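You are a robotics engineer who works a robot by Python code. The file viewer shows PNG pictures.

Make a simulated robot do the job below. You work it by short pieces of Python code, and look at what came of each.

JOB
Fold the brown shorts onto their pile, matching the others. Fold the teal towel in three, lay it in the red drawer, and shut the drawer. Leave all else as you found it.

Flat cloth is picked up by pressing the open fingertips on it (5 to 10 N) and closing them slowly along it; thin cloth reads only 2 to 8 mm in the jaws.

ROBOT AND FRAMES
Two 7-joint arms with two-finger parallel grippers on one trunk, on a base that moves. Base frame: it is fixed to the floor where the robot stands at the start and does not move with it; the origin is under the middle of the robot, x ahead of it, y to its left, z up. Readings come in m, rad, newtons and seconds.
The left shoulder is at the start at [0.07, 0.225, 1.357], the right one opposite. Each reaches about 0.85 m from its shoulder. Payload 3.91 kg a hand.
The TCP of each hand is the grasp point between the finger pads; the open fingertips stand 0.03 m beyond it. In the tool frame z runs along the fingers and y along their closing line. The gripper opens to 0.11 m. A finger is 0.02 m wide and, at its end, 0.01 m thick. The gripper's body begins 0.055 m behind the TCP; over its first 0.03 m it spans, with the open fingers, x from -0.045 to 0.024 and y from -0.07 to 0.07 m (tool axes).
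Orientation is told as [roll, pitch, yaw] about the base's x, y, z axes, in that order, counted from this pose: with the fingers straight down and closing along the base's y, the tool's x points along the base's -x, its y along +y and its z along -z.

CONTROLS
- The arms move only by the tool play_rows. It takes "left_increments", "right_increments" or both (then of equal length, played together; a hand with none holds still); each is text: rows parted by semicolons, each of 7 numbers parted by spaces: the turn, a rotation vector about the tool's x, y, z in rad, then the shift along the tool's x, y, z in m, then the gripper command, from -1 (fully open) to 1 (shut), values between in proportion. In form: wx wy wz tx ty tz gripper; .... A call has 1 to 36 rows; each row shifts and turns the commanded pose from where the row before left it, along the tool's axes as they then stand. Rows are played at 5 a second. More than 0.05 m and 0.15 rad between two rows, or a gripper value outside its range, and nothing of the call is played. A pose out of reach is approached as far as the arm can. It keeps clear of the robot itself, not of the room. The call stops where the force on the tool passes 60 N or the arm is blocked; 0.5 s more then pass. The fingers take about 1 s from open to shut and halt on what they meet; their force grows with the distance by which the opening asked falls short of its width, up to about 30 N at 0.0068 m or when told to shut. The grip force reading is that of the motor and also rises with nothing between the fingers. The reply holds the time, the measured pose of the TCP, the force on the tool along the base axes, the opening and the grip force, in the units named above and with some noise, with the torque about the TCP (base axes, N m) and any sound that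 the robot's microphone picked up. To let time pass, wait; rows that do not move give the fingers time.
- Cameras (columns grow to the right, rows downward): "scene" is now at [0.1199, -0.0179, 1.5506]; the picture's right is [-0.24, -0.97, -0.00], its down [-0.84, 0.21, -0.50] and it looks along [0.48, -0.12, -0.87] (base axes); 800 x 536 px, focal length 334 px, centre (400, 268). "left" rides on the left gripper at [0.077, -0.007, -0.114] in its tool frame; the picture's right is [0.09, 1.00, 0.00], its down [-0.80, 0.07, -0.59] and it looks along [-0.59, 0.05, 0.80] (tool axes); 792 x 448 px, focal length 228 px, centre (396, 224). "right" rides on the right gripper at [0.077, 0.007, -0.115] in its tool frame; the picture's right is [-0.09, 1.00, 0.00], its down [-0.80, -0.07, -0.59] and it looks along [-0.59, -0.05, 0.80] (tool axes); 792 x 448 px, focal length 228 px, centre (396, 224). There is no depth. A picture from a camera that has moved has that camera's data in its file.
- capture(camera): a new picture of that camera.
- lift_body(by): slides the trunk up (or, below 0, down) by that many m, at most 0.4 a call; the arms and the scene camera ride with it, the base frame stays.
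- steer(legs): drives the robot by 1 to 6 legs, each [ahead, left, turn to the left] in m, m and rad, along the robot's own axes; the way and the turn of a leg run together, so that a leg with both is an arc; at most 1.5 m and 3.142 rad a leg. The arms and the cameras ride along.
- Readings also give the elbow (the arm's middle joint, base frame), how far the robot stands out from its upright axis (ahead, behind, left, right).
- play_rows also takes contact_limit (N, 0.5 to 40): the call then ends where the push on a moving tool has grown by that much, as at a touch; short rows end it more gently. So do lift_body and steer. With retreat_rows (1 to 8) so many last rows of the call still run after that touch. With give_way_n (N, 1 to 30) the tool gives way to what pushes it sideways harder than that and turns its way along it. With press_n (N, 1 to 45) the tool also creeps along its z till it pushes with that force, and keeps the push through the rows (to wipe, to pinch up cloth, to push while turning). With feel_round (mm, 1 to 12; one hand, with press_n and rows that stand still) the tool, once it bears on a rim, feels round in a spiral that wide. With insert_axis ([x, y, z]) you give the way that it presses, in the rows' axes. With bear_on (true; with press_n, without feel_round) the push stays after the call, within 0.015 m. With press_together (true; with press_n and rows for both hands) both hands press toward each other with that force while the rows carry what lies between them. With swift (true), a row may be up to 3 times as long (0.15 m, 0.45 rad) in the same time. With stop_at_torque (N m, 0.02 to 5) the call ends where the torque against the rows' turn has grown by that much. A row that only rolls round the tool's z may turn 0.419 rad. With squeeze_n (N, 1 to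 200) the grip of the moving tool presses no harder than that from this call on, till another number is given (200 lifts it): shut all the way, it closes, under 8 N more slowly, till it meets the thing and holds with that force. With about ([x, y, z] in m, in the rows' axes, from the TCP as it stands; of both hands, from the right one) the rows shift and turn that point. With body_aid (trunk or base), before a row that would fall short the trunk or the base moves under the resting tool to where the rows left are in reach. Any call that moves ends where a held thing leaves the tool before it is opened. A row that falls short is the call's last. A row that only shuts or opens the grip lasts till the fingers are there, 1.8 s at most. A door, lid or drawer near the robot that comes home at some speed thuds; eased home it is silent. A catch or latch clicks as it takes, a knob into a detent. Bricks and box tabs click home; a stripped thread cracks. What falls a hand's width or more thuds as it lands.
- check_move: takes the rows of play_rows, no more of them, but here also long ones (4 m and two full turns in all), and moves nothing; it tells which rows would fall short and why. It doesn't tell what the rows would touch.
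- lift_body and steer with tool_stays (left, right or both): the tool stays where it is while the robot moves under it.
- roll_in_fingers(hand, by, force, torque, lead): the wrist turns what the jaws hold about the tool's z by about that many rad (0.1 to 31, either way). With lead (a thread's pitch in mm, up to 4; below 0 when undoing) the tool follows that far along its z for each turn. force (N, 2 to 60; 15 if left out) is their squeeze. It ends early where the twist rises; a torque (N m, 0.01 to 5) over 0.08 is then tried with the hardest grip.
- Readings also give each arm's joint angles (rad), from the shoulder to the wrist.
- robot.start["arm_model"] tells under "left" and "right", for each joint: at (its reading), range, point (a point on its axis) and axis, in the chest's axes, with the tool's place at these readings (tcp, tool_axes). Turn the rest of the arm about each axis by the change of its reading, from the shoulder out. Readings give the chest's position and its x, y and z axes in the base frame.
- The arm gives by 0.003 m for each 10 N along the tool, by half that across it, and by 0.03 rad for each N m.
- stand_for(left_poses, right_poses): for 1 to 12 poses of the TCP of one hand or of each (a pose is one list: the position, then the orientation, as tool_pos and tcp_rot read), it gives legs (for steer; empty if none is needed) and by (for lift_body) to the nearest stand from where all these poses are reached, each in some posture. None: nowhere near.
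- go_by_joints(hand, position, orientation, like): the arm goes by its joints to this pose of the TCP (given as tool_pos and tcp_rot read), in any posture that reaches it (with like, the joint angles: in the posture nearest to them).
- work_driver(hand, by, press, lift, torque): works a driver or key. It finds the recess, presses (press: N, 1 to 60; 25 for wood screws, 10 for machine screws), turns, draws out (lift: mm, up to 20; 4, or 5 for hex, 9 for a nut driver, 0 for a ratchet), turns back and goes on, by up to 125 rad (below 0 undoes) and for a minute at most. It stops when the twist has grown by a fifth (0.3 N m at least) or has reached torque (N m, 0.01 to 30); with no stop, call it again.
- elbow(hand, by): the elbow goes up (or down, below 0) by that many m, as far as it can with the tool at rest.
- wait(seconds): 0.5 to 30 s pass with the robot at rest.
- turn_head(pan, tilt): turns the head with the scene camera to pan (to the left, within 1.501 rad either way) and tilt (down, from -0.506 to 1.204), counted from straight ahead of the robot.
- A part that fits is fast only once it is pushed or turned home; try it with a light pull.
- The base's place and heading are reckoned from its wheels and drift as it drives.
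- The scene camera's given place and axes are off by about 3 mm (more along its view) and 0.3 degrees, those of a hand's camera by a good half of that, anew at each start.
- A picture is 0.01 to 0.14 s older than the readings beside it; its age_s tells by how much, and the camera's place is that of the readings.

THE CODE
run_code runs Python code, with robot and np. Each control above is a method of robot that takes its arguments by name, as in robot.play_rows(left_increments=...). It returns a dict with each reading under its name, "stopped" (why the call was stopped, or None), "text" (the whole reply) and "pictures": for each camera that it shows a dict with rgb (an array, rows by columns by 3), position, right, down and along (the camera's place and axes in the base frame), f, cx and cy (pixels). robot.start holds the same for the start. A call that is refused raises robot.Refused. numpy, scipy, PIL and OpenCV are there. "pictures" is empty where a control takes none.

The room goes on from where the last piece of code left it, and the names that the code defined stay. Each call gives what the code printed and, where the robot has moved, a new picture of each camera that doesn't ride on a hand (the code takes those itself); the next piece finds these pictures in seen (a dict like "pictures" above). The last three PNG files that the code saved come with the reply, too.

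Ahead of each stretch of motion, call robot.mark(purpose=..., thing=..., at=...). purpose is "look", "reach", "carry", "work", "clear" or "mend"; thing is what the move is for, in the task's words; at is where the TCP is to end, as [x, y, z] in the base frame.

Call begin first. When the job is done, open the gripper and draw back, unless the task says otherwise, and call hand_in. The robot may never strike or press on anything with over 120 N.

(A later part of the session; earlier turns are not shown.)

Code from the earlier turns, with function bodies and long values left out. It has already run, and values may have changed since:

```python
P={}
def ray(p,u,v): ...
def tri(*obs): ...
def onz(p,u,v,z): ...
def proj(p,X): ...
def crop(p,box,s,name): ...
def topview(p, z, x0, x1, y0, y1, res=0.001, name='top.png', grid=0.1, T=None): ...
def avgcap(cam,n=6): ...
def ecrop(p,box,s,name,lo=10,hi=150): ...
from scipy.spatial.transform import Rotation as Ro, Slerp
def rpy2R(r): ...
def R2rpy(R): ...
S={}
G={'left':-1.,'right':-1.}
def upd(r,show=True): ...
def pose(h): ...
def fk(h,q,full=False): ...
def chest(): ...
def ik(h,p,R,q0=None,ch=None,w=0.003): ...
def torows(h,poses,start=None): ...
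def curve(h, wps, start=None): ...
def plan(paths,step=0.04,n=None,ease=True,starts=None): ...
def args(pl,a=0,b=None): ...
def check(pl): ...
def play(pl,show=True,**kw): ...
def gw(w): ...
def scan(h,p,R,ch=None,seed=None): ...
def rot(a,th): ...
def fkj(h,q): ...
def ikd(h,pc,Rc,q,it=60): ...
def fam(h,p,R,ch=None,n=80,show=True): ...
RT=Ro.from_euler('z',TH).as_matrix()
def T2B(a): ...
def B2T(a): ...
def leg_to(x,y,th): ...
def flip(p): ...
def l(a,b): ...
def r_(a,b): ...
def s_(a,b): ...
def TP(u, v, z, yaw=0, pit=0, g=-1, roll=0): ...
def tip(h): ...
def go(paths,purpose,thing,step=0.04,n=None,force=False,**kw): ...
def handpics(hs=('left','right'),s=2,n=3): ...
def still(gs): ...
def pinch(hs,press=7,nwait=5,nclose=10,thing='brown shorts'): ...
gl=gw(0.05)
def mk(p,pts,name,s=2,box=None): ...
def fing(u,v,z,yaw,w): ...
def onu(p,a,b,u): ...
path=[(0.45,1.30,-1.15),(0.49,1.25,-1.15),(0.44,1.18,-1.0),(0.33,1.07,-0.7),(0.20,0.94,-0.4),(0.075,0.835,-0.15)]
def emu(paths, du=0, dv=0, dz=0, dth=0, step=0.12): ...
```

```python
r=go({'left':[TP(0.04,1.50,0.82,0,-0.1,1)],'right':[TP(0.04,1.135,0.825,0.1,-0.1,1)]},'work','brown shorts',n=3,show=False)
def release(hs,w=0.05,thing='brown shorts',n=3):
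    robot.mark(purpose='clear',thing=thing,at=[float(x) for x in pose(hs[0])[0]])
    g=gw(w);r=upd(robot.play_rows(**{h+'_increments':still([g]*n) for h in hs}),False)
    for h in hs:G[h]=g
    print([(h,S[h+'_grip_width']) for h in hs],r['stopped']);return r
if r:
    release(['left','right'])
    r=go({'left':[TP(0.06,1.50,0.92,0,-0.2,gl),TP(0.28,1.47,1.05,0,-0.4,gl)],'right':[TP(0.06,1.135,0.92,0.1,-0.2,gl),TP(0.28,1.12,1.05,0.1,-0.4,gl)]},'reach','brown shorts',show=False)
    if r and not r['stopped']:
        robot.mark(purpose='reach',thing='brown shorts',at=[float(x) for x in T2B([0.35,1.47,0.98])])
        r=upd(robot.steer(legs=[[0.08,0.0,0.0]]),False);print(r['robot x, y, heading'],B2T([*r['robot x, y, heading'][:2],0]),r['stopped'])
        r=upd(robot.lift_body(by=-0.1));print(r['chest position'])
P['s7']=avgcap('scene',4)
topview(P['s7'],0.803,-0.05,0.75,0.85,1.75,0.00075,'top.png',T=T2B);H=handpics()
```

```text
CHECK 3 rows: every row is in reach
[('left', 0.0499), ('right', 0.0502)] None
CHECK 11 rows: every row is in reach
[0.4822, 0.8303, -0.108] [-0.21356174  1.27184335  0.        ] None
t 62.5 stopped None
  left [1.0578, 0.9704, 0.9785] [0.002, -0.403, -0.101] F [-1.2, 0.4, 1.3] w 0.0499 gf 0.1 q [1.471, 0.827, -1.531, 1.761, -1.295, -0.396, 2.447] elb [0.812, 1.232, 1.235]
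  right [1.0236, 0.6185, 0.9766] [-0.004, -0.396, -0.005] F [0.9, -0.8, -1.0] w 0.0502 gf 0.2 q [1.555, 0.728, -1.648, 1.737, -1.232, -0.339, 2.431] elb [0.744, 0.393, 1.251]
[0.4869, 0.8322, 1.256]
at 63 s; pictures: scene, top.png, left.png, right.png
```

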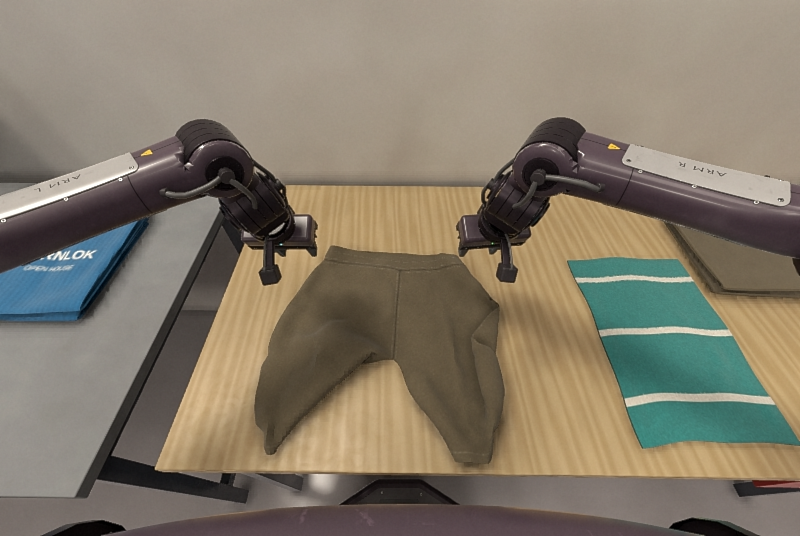

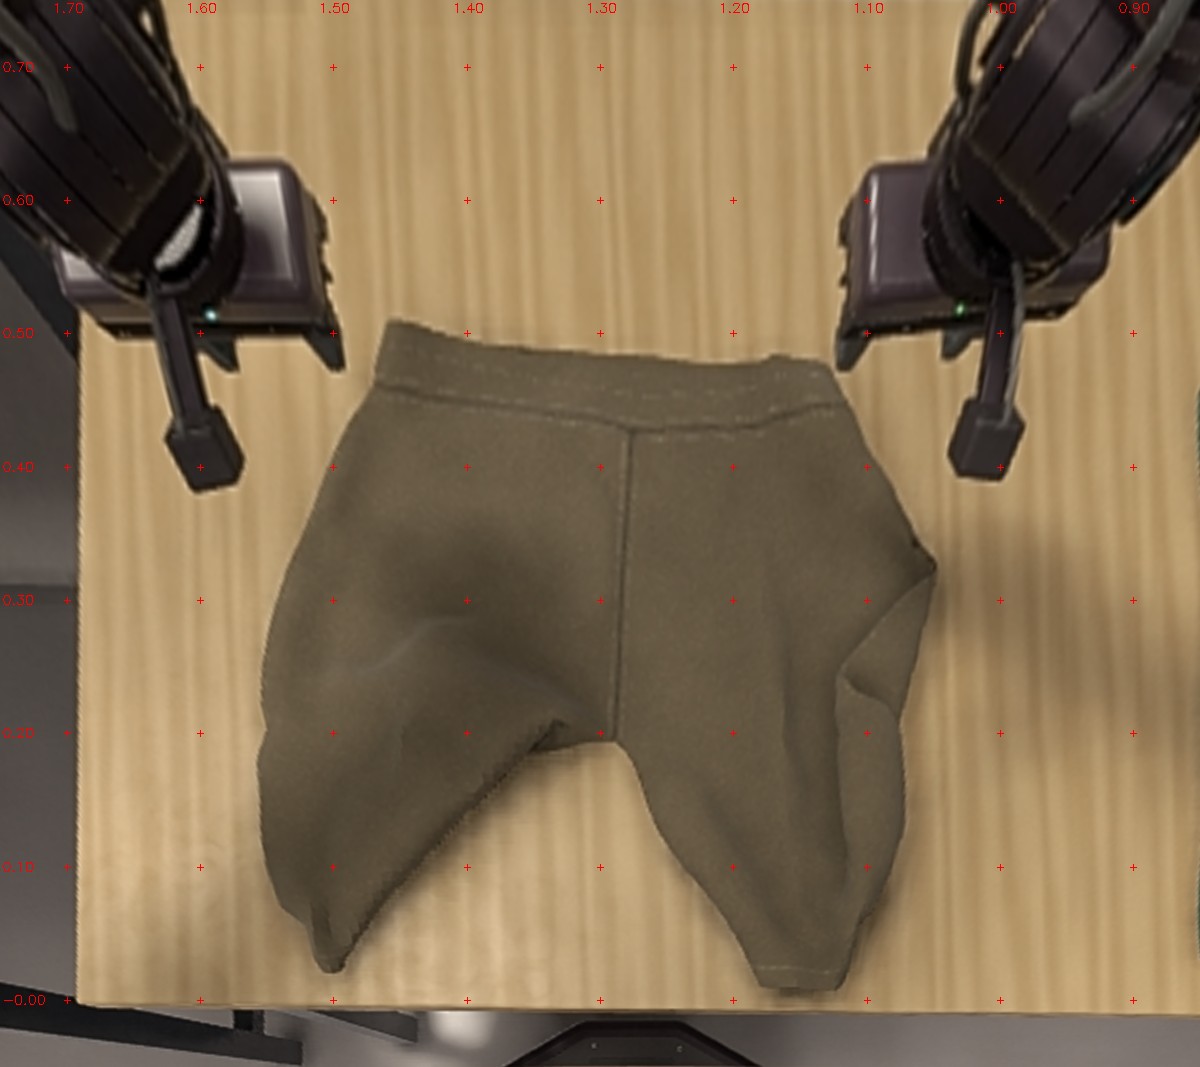

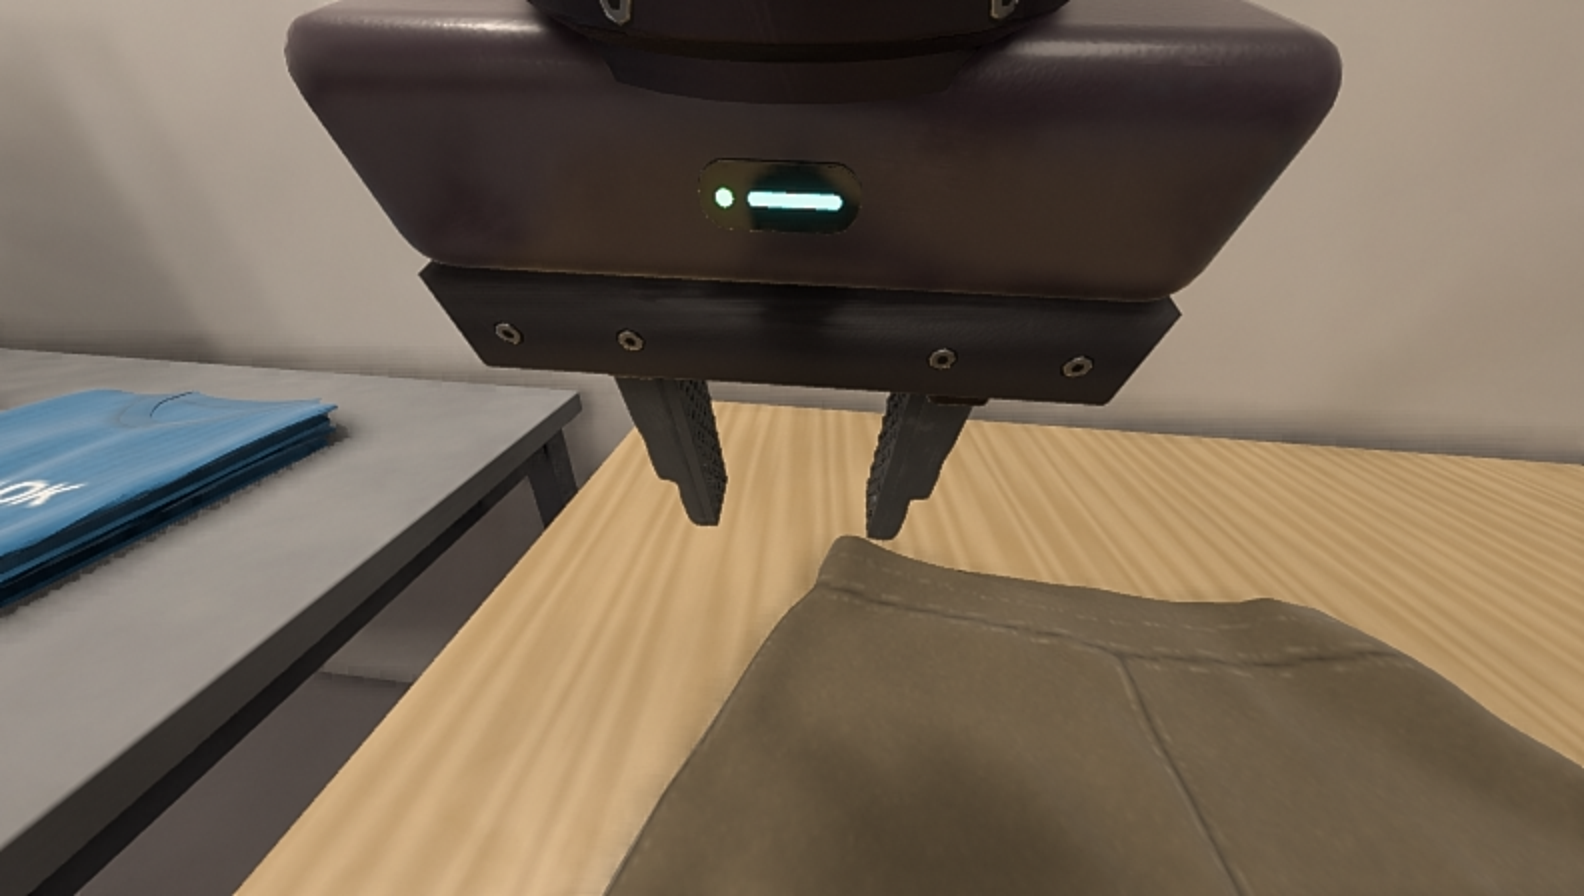

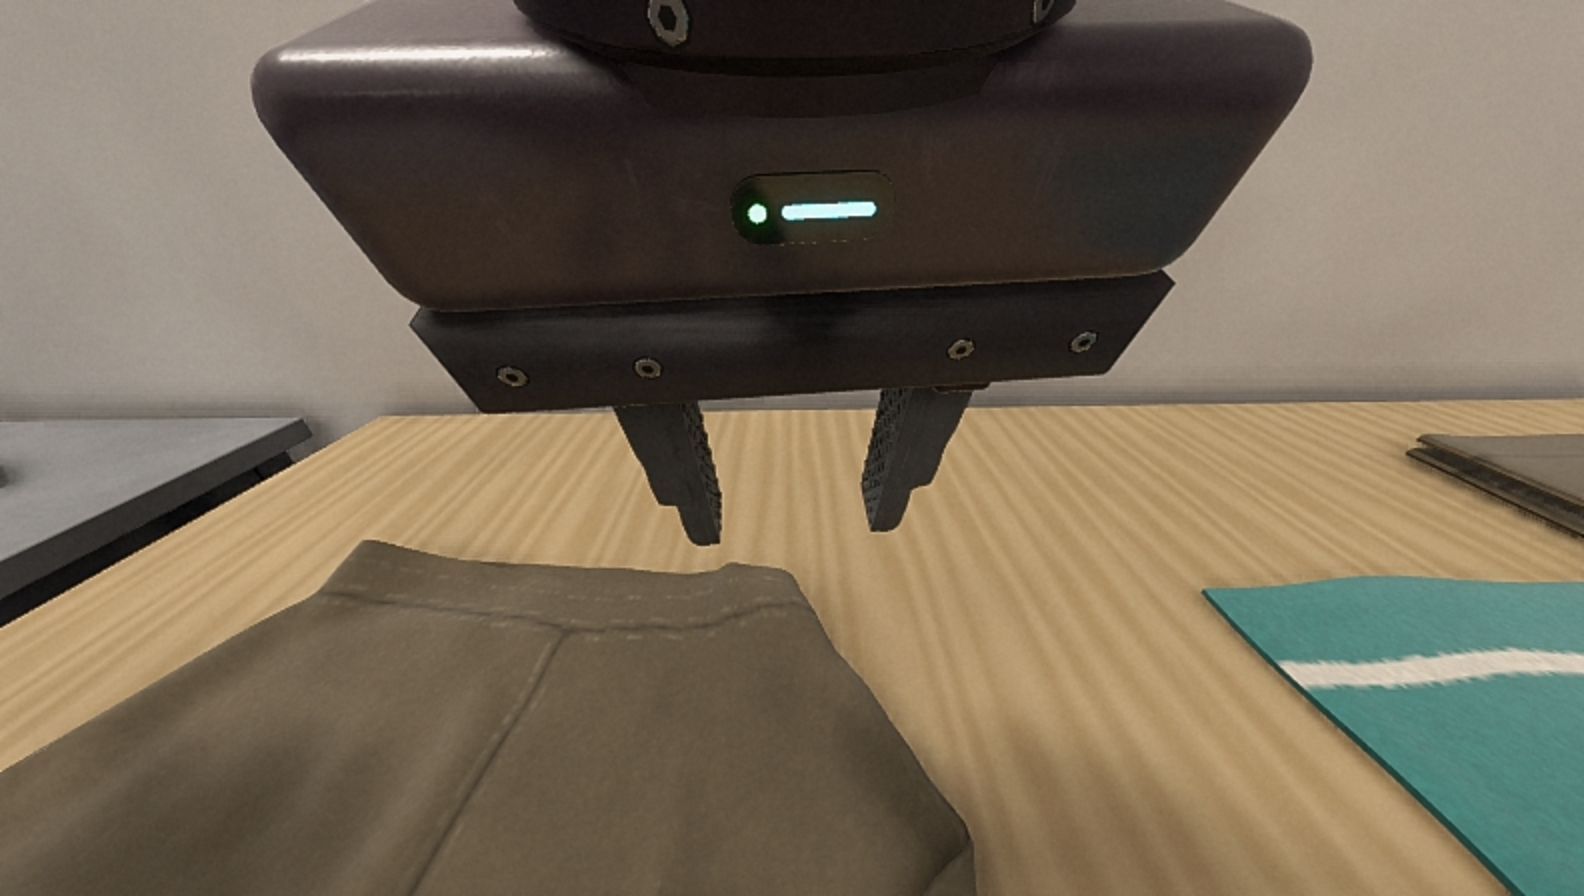

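```python
for n,o in dict(Lc=((H['left'],419,269),(H['right'],182.5,270.5),(P['s7'],329.5,246)),Lseam=((H['left'],408,293),(H['right'],158,298),(P['s7'],324,260)),Rc=((H['right'],395,285.5),(P['s7'],457,256)),Rseam=((H['right'],406,301),(P['s7'],464,265),(H['left'],700,326)),mid=((H['left'],561,329),(H['right'],284,316),(P['s7'],399,270))).items():
    x,e=tri(*o);print(n,B2T(x).round(3),e)
ecrop(H['right'],(320,260,500,440),7,'a.png',20,160)
ecrop(P['s7'],(240,230,520,475),5,'b.png',20,140)
```

```text
Lc [0.483 1.449 0.829] [0.0034, 0.0016, 0.0046]
Lseam [0.448 1.462 0.813] [0.0029, 0.0034, 0.0039]
Rc [0.469 1.129 0.807] [0.0001, 0.0001]
Rseam [0.427 1.116 0.824] [0.0022, 0.0027, 0.0017]
mid [0.42  1.273 0.808] [0.0023, 0.0033, 0.0049]
at 63 s; pictures: a.png, b.png
```

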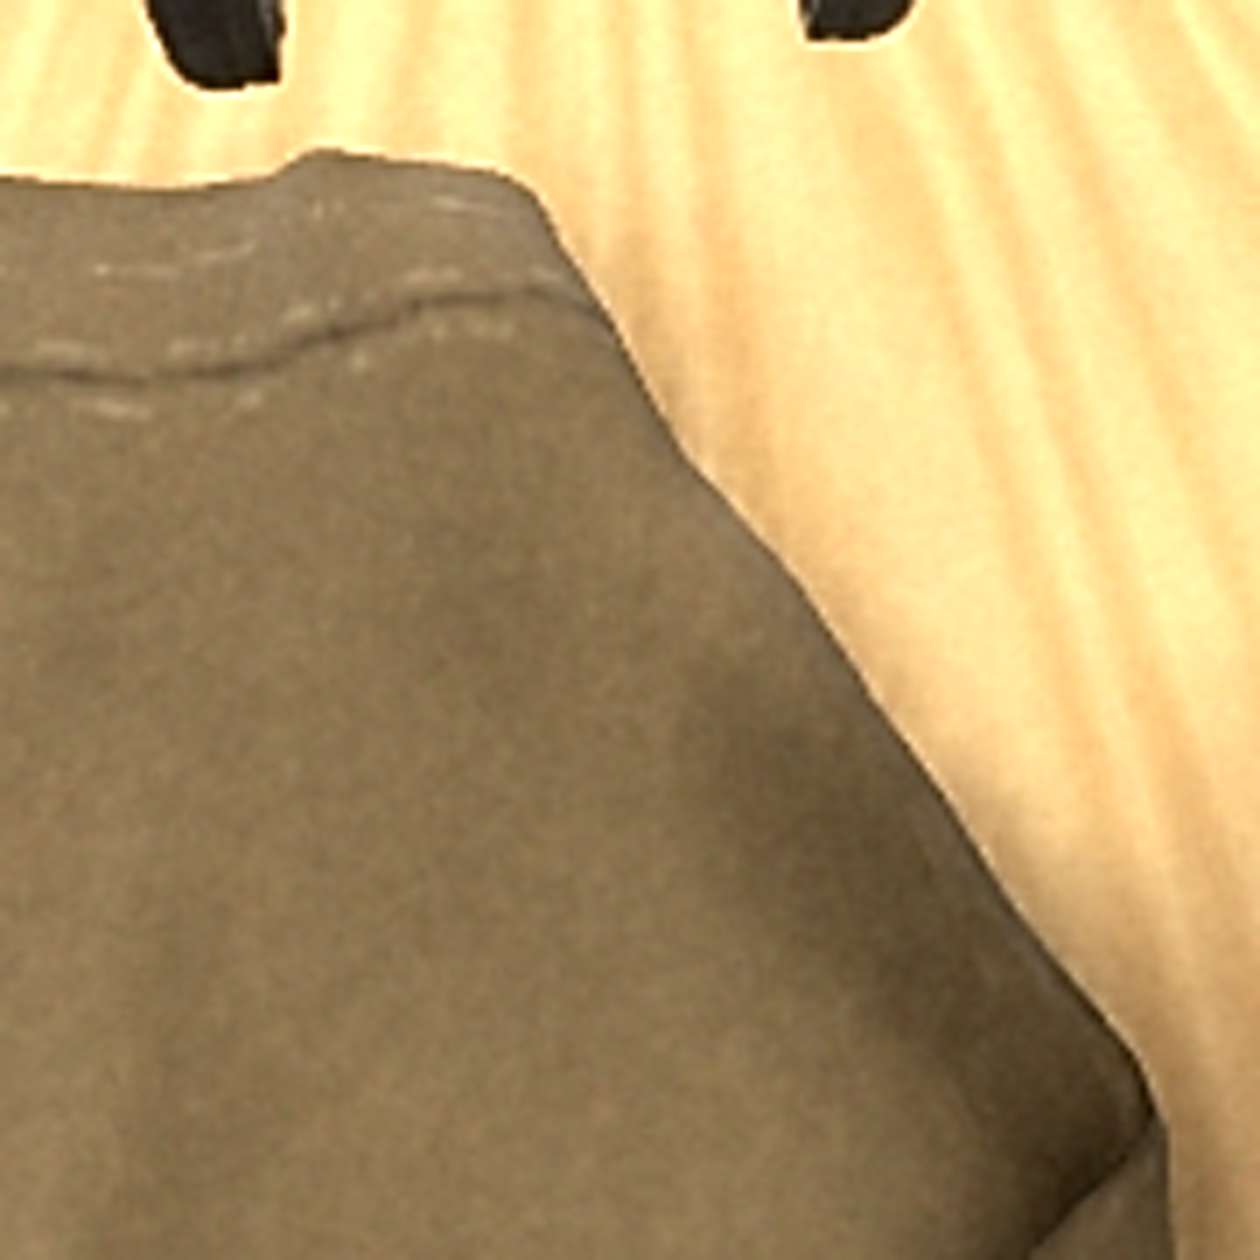

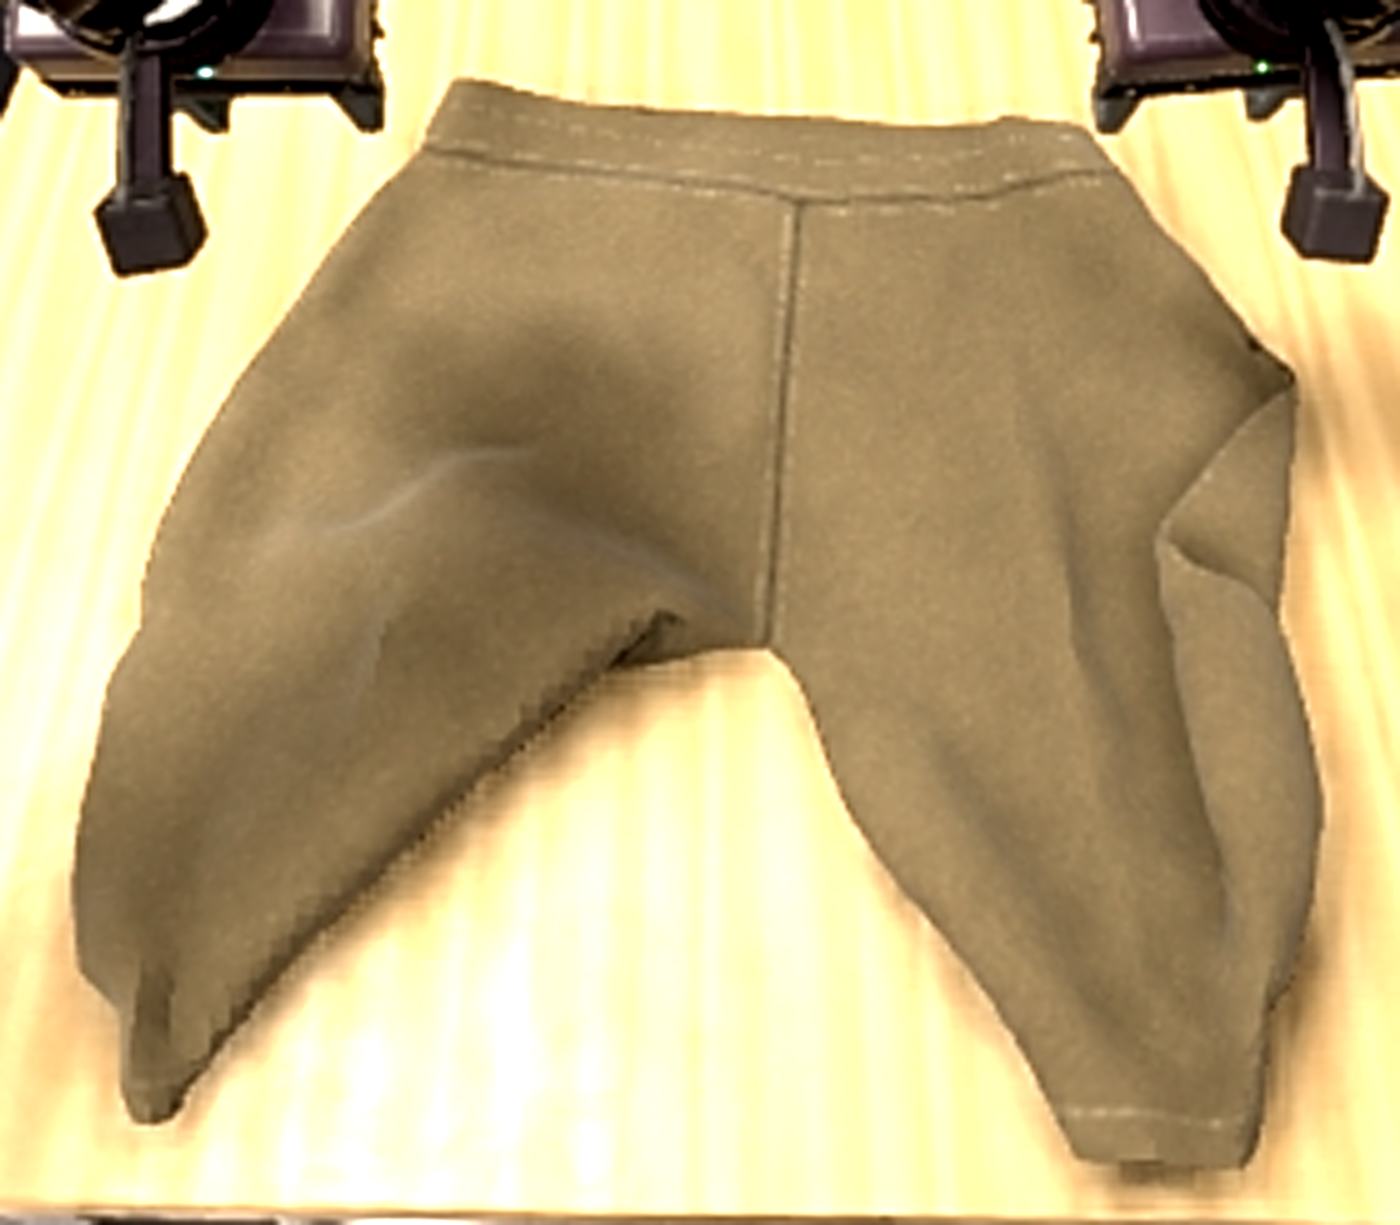

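```python
r=go({'left':[TP(0.445,1.452,0.87,-0.1,-0.3,gl),TP(0.461,1.448,0.811,-0.1,-0.3,gl)],'right':[TP(0.43,1.128,0.87,0.1,-0.3,gl),TP(0.445,1.132,0.811,0.1,-0.3,gl)]},'reach','brown shorts',step=0.03)
if r and not r['stopped']:
    pinch(['left','right'],nwait=5,nclose=8)
H=handpics()
```

```text
CHECK 9 rows: every row is in reach
t 65.2 stopped None
  left [1.1642, 0.9352, 0.8382] [-0.003, -0.297, -0.208] F [-0.8, 1.2, -0.8] w 0.0499 gf 0.1 q [1.293, 0.372, -1.627, 0.873, -0.998, -0.206, 1.918] elb [0.858, 1.11, 1.177]
  right [1.114, 0.6222, 0.8395] [0.005, -0.298, -0.007] F [1.6, -0.2, 0.6] w 0.0502 gf 0.1 q [1.347, 0.358, -1.749, 0.99, -0.976, -0.188, 2.086] elb [0.797, 0.486, 1.189]
  ["left joints allow a turn about the tool's z of: [5.585, -3.665]", "right joints allow a turn about the tool's z of: [3.491, -5.585]"]
t 69.8 stopped stopped in row 11 (left hand): the held thing left the tool; the commanded pose is now the measured one
  left [1.1666, 0.9309, 0.835] [-0.019, -0.3, -0.201] F [-2.7, -0.8, 1.4] w 0.0113 gf 1.3 q [1.283, 0.354, -1.616, 0.84, -0.986, -0.194, 1.904] elb [0.858, 1.105, 1.174]
  right [1.1183, 0.6287, 0.8351] [0.019, -0.302, -0.003] F [-0.1, 1.2, 1.7] w 0.0107 gf 3.0 q [1.333, 0.335, -1.742, 0.949, -0.96, -0.173, 2.061] elb [0.798, 0.493, 1.185]
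  ["left joints allow a turn about the tool's z of: [5.585, -3.665]", "right joints allow a turn about the tool's z of: [3.491, -5.585]", 'stopped in row 11 (left hand): the held thing left the tool; the commanded pose is now the measured one']
left tip [0.4651 1.4429 0.8063]
right tip [0.4491 1.1402 0.8065]
at 70 s; pictures: scene, left.png, right.png
```

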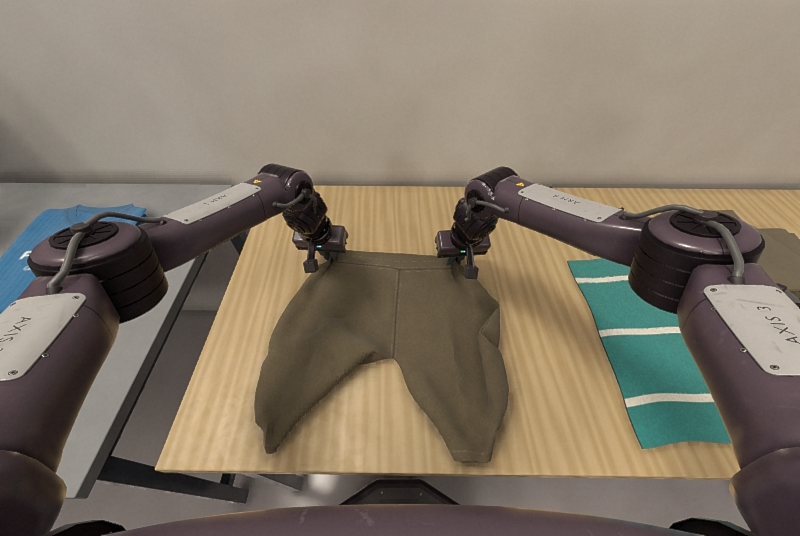

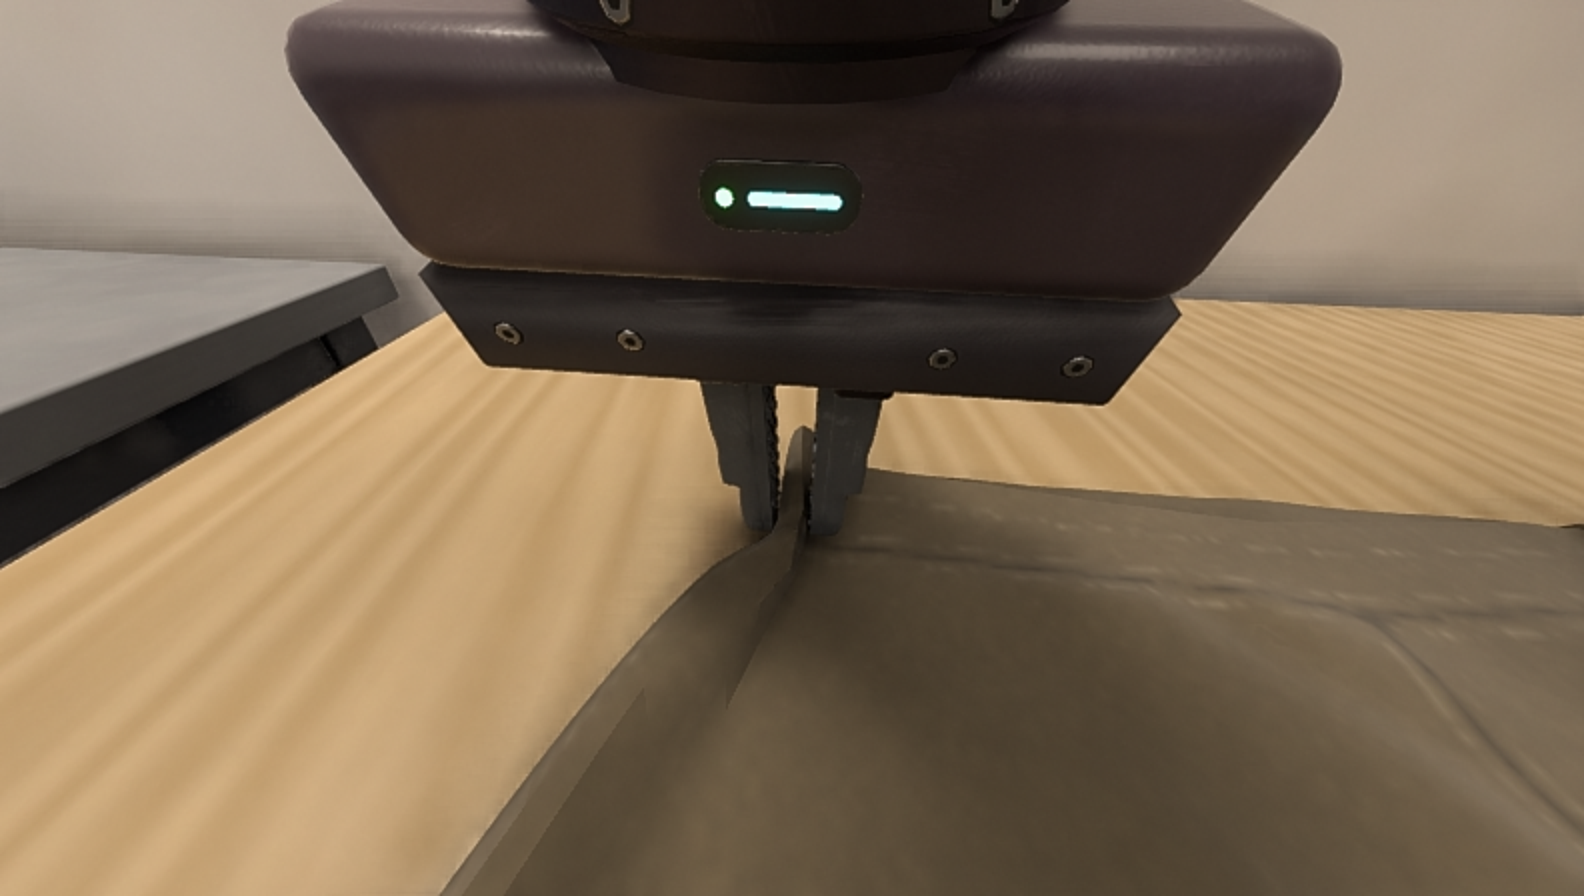

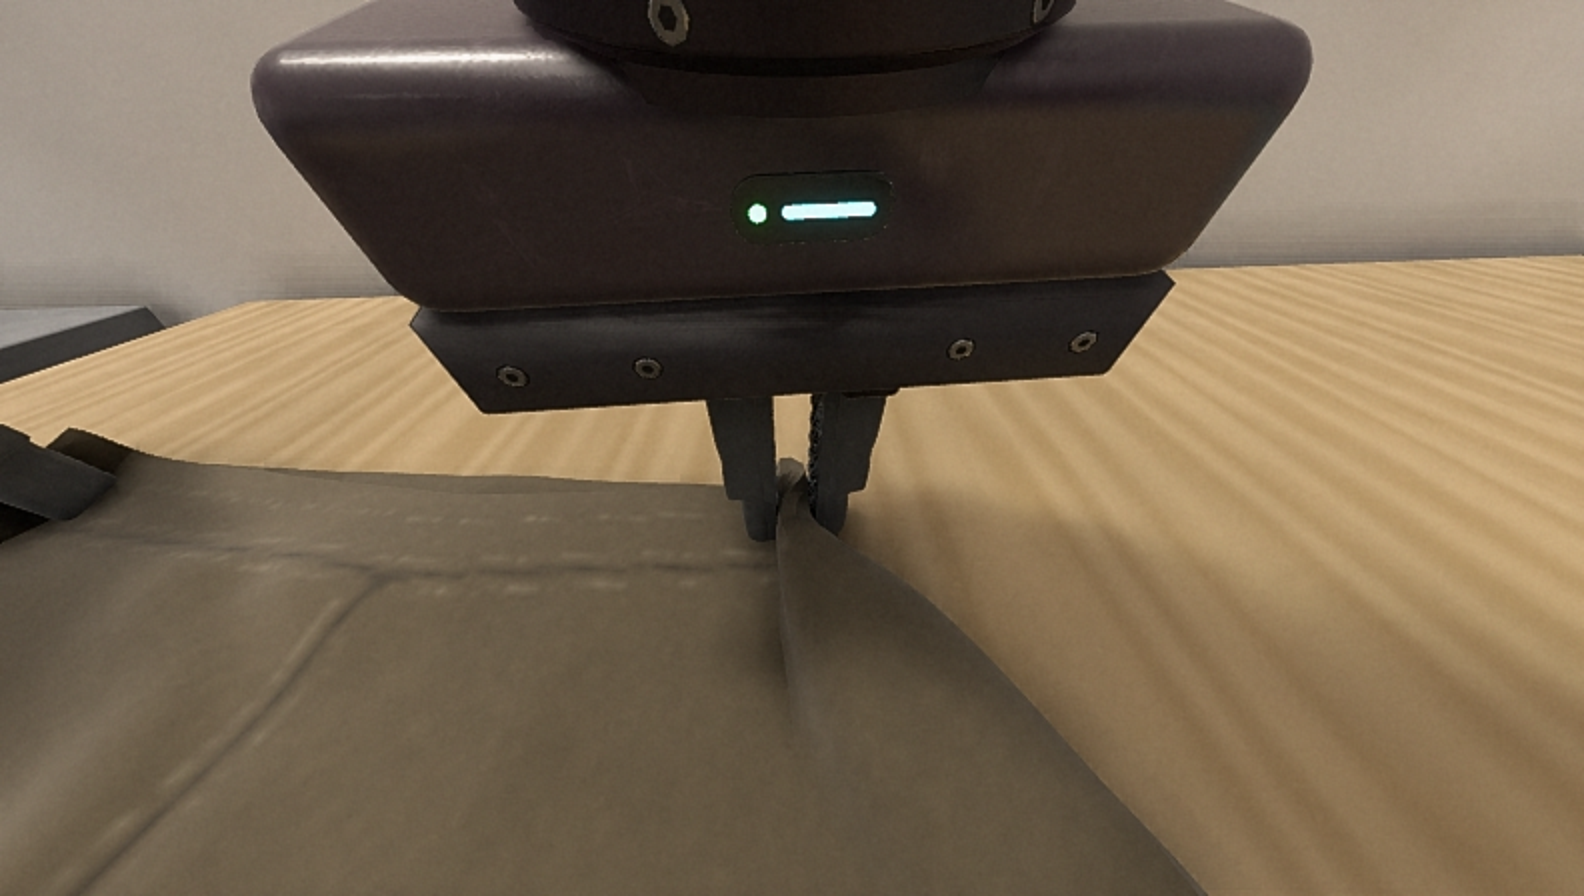

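```python
robot.mark(purpose='reach',thing='brown shorts',at=[float(x) for x in pose('left')[0]])
r=upd(robot.play_rows(left_increments=still([1,1,1]),right_increments=still([1,1,1])));G['left']=G['right']=1.
if min(S['left_grip_width'],S['right_grip_width'])>0.002 and not r['stopped']:
    r=go({'left':[TP(0.45,1.445,0.95,-0.05,-0.45,1),TP(0.42,1.445,1.15,0,-0.8,1),TP(0.46,1.445,1.37,0,-1.2,1)],
          'right':[TP(0.44,1.138,0.95,0.08,-0.45,1),TP(0.42,1.135,1.15,0.05,-0.8,1),TP(0.46,1.135,1.37,0,-1.2,1)]},'work','brown shorts',step=0.04)
P['s8']=avgcap('scene',4);ecrop(P['s8'],(200,0,600,330),3,'a.png',10,140);H=handpics()
```

```text
t 71.2 stopped None
  left [1.1655, 0.9291, 0.8354] [-0.028, -0.302, -0.202] F [-3.1, -5.2, 2.4] w 0.0038 gf 29.9 q [1.281, 0.36, -1.614, 0.848, -0.983, -0.188, 1.904] elb [0.858, 1.106, 1.174]
  right [1.1188, 0.6303, 0.8353] [0.026, -0.305, -0.009] F [0.6, 3.8, 3.0] w 0.0049 gf 30.0 q [1.332, 0.333, -1.738, 0.949, -0.955, -0.173, 2.066] elb [0.798, 0.493, 1.185]
  ["left joints allow a turn about the tool's z of: [5.585, -3.665]", "right joints allow a turn about the tool's z of: [3.491, -5.585]"]
CHECK 16 rows: every row is in reach
t 74.8 stopped None
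  left [1.1418, 0.9286, 1.3789] [0.021, -1.196, -0.131] F [-2.3, -4.0, -0.9] w 0.0038 gf 29.3 q [2.149, 0.726, -1.515, 1.682, -1.232, -0.489, 2.417] elb [0.7909, 1.211, 1.388]
  right [1.11, 0.6307, 1.3788] [-0.014, -1.199, -0.087] F [0.1, 5.0, -2.3] w 0.0049 gf 30.1 q [2.15, 0.644, -1.515, 1.658, -1.258, -0.513, 2.48] elb [0.719, 0.416, 1.396]
  ["left joints allow a turn about the tool's z of: [5.76, -0.698]", "right joints allow a turn about the tool's z of: [0.524, -5.934]"]
at 76 s; pictures: scene, a.png, left.png, right.png
```

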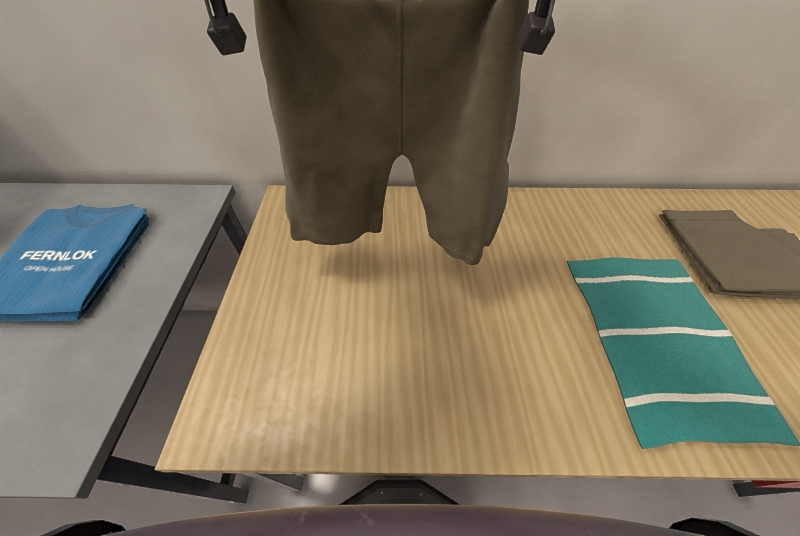

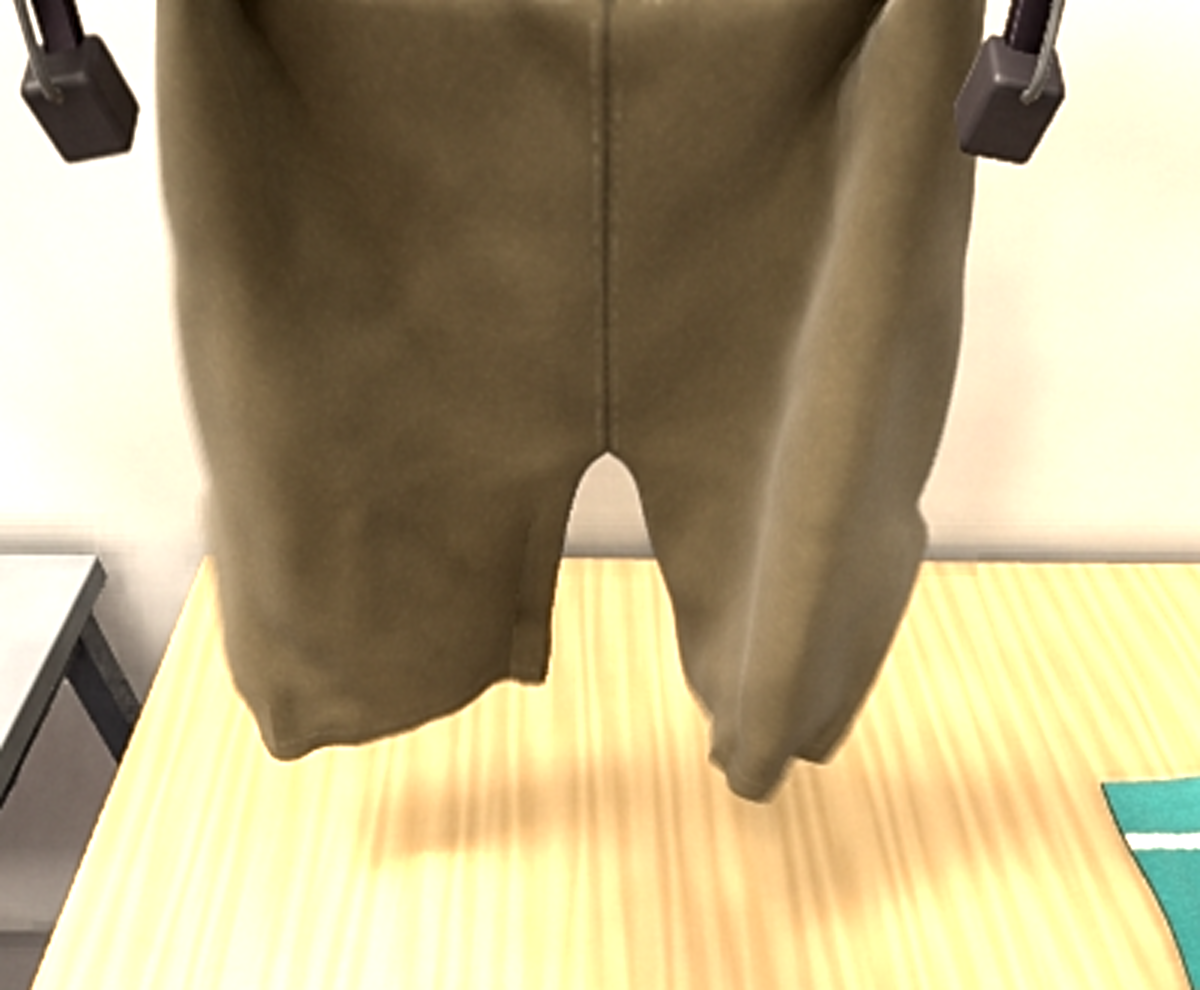

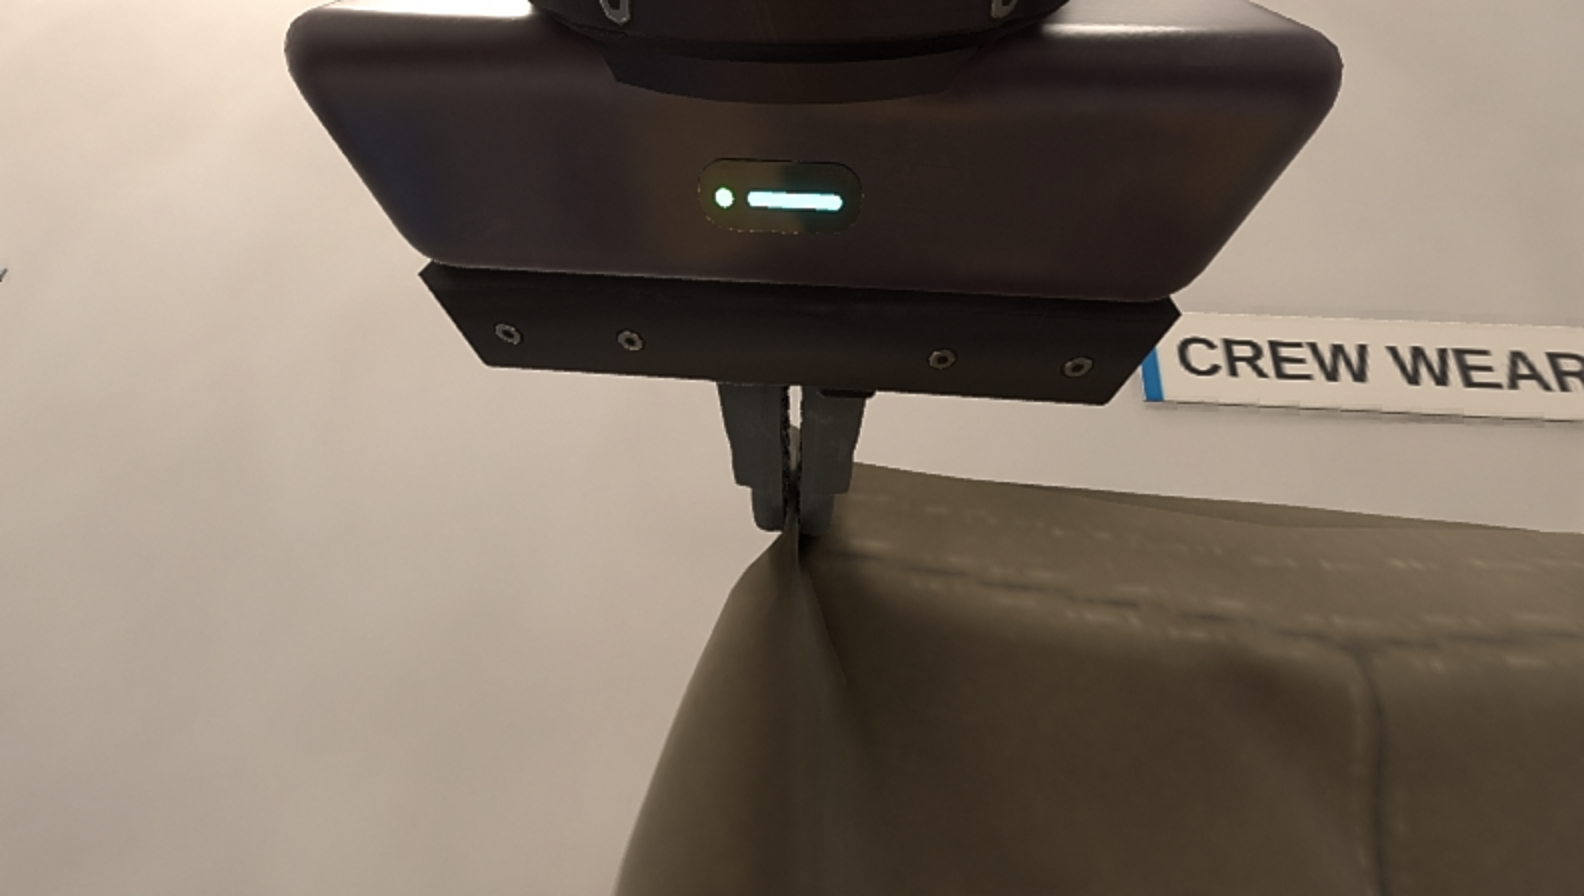

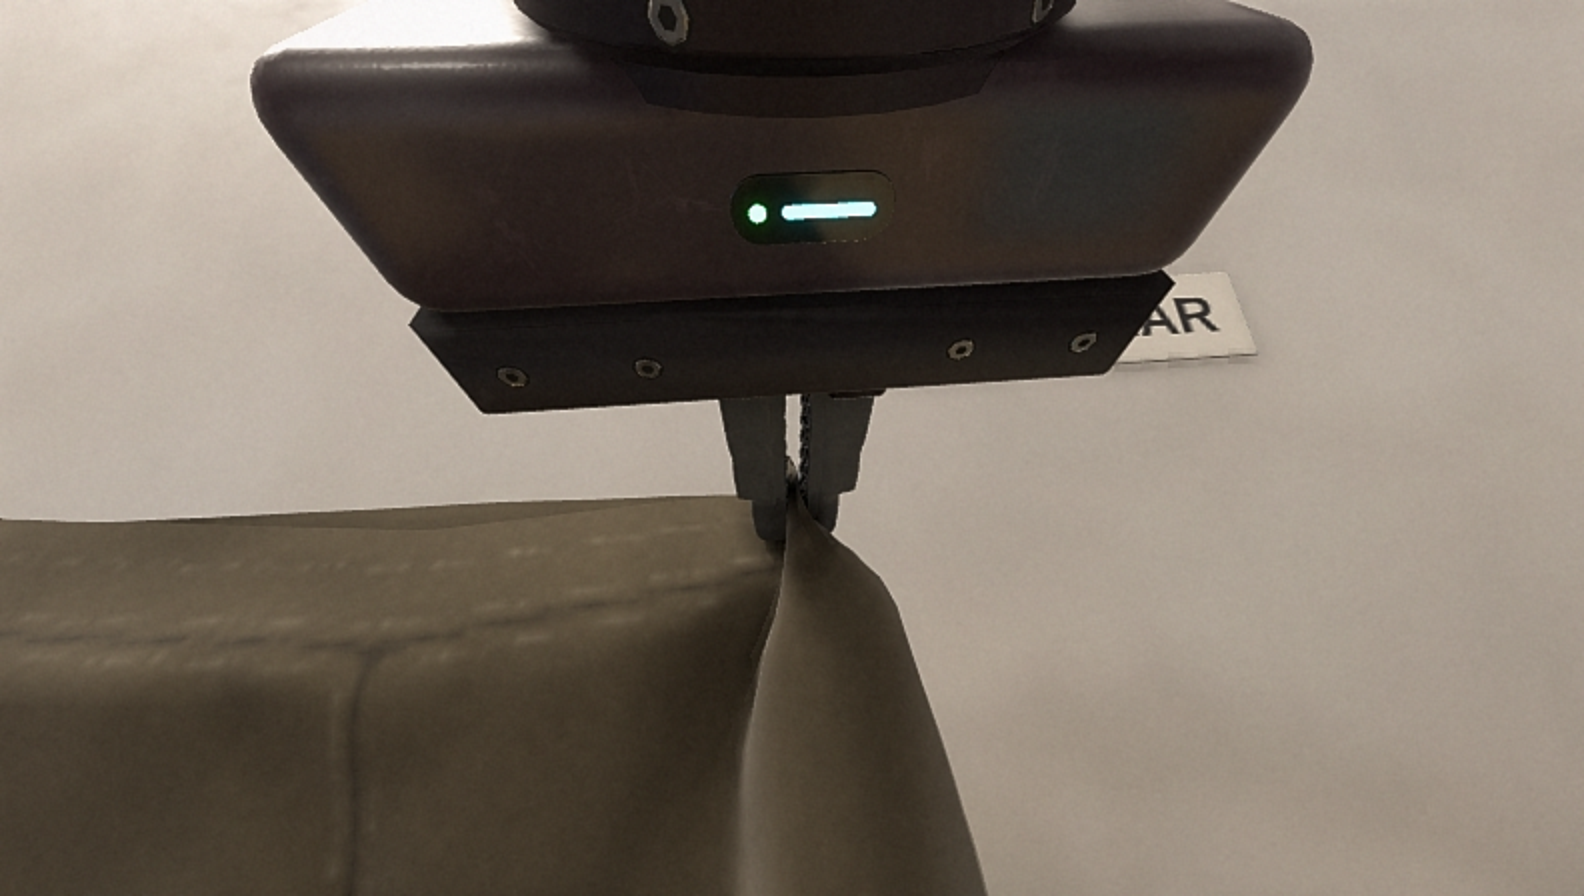

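```python
for n,(a,b) in dict(crotch=(402,151),hemL=(330,243),hemR=(470,260)).items(): print(n,onu(P['s8'],a,b,0.45).round(3))
path=[(0.53,1.33,-1.2),(0.53,1.28,-1.1),(0.45,1.19,-0.85),(0.33,1.07,-0.55),(0.20,0.94,-0.25),(0.10,0.86,0.0),(0.055,0.83,0.1)]
r=go({'left':[TP(u,1.444,z,0,p_,1) for u,z,p_ in path],'right':[TP(u,1.136,z,0,p_,1) for u,z,p_ in path]},'work','brown shorts',step=0.03)
P['s9']=avgcap('scene',4)
topview(P['s9'],0.803,-0.05,0.75,0.85,1.75,0.00075,'top.png',T=T2B);
```

```text
crotch [0.45  1.272 1.121]
hemL [0.45  1.44  0.878]
hemR [0.45  1.1   0.816]
CHECK 27 rows: every row is in reach
t 84.0 stopped None
  left [0.7724, 0.9691, 0.8595] [-0.014, 0.089, -0.094] F [-1.6, -10.8, 0.0] w 0.0038 gf 29.6 q [1.51, 0.829, -2.077, 2.264, -1.157, -0.288, 2.95] elb [0.81, 1.235, 1.234]
  right [0.7389, 0.6678, 0.8608] [0.012, 0.098, -0.112] F [2.5, 9.7, -1.3] w 0.0049 gf 29.8 q [1.274, 0.771, -1.799, 2.222, -1.344, -0.339, 3.004] elb [0.723, 0.385, 1.186]
  ["left joints allow a turn about the tool's z of: [6.109, 0.0]", "right joints allow a turn about the tool's z of: [0.0, -6.109]"]
at 84 s; pictures: scene, top.png
```

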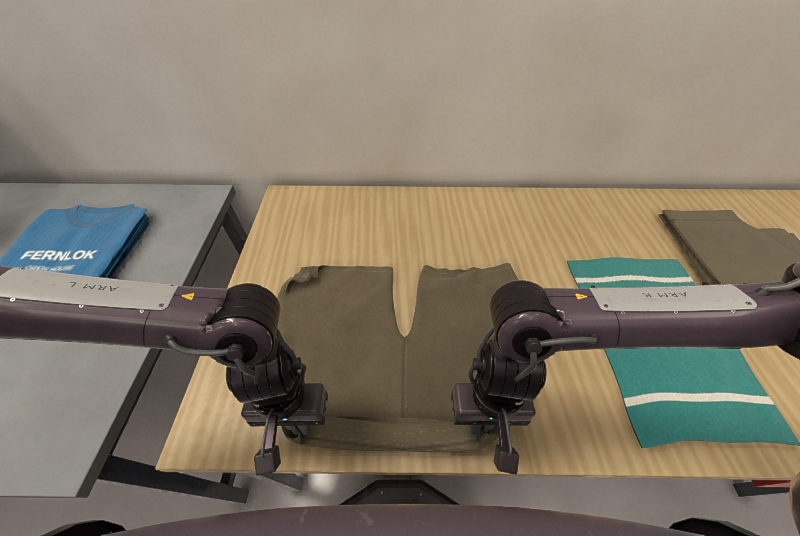

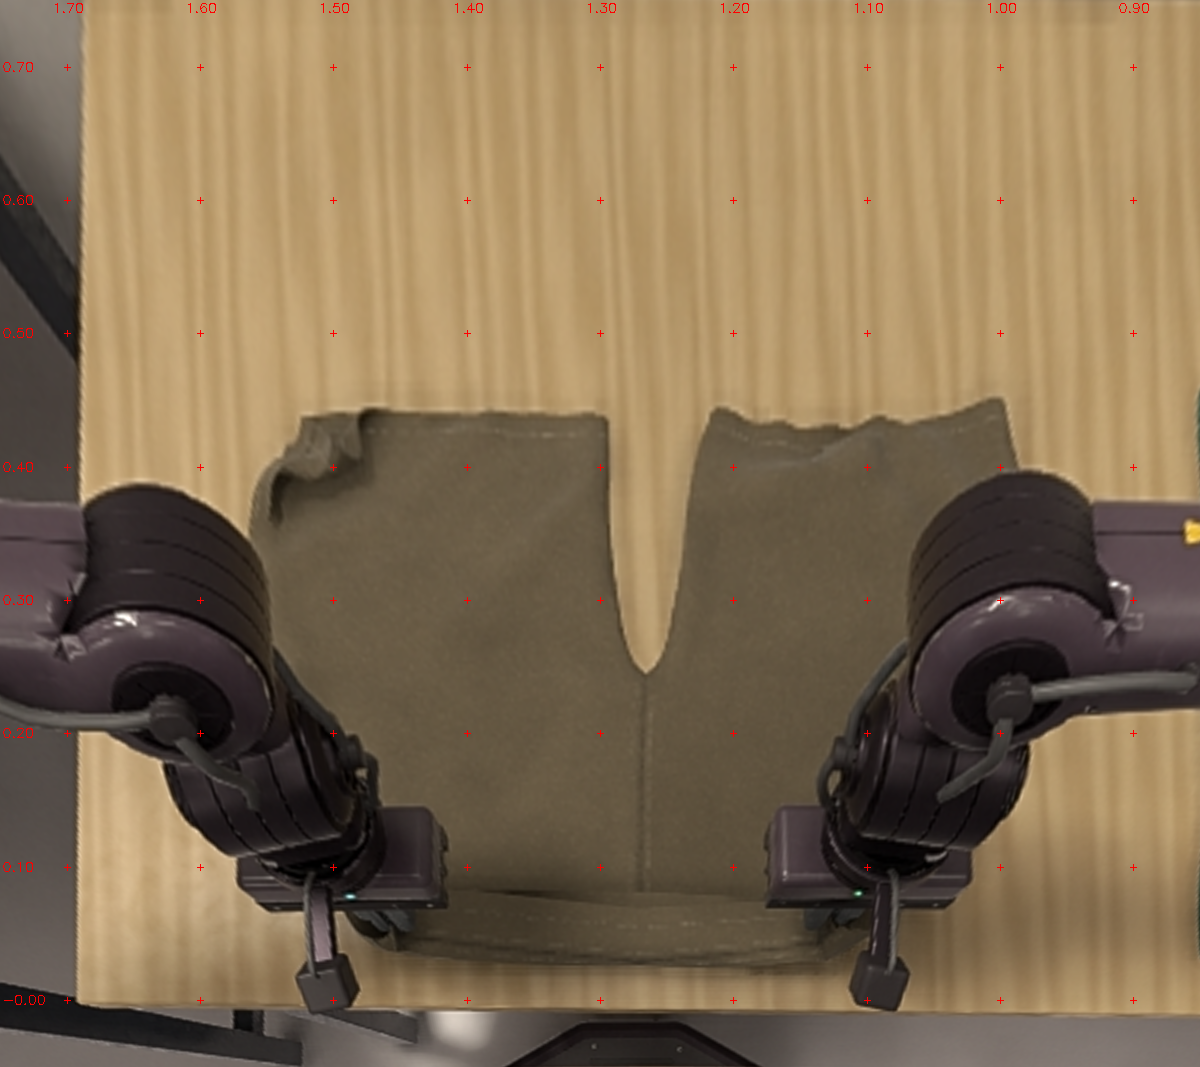

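```python
for pit in (0.6,0.45,0.3):
    paths={'left':[TP(0.07,1.438,0.885,0,pit,1)],'right':[TP(0.07,1.142,0.885,0,pit,1)]}
    if 'every row' in check(plan(paths,step=0.03))['text']: break
print(pit)
r=go(paths,'work','brown shorts',step=0.03)
P['s10']=avgcap('scene',3);ecrop(P['s10'],(220,240,580,500),4,'a.png',10,150);H=handpics()
```

```text
CHECK 8 rows: every row is in reach
0.6
CHECK 8 rows: every row is in reach
t 86.2 stopped None
  left [0.7985, 0.9651, 0.9095] [0.014, 0.599, -0.096] F [-1.0, -4.4, -0.9] w 0.0038 gf 29.8 q [1.682, 0.62, -2.121, 1.909, -1.295, 0.489, 2.779] elb [0.844, 1.182, 1.276]
  right [0.7673, 0.6677, 0.9092] [-0.009, 0.597, -0.112] F [0.4, 4.3, -3.5] w 0.0049 gf 29.7 q [1.663, 0.539, -2.089, 1.888, -1.267, 0.503, 2.847] elb [0.777, 0.435, 1.273]
  ["left joints allow a turn about the tool's z of: [5.934, -0.175]", "right joints allow a turn about the tool's z of: [0.175, -5.934]"]
at 86 s; pictures: scene, a.png, left.png, right.png
```

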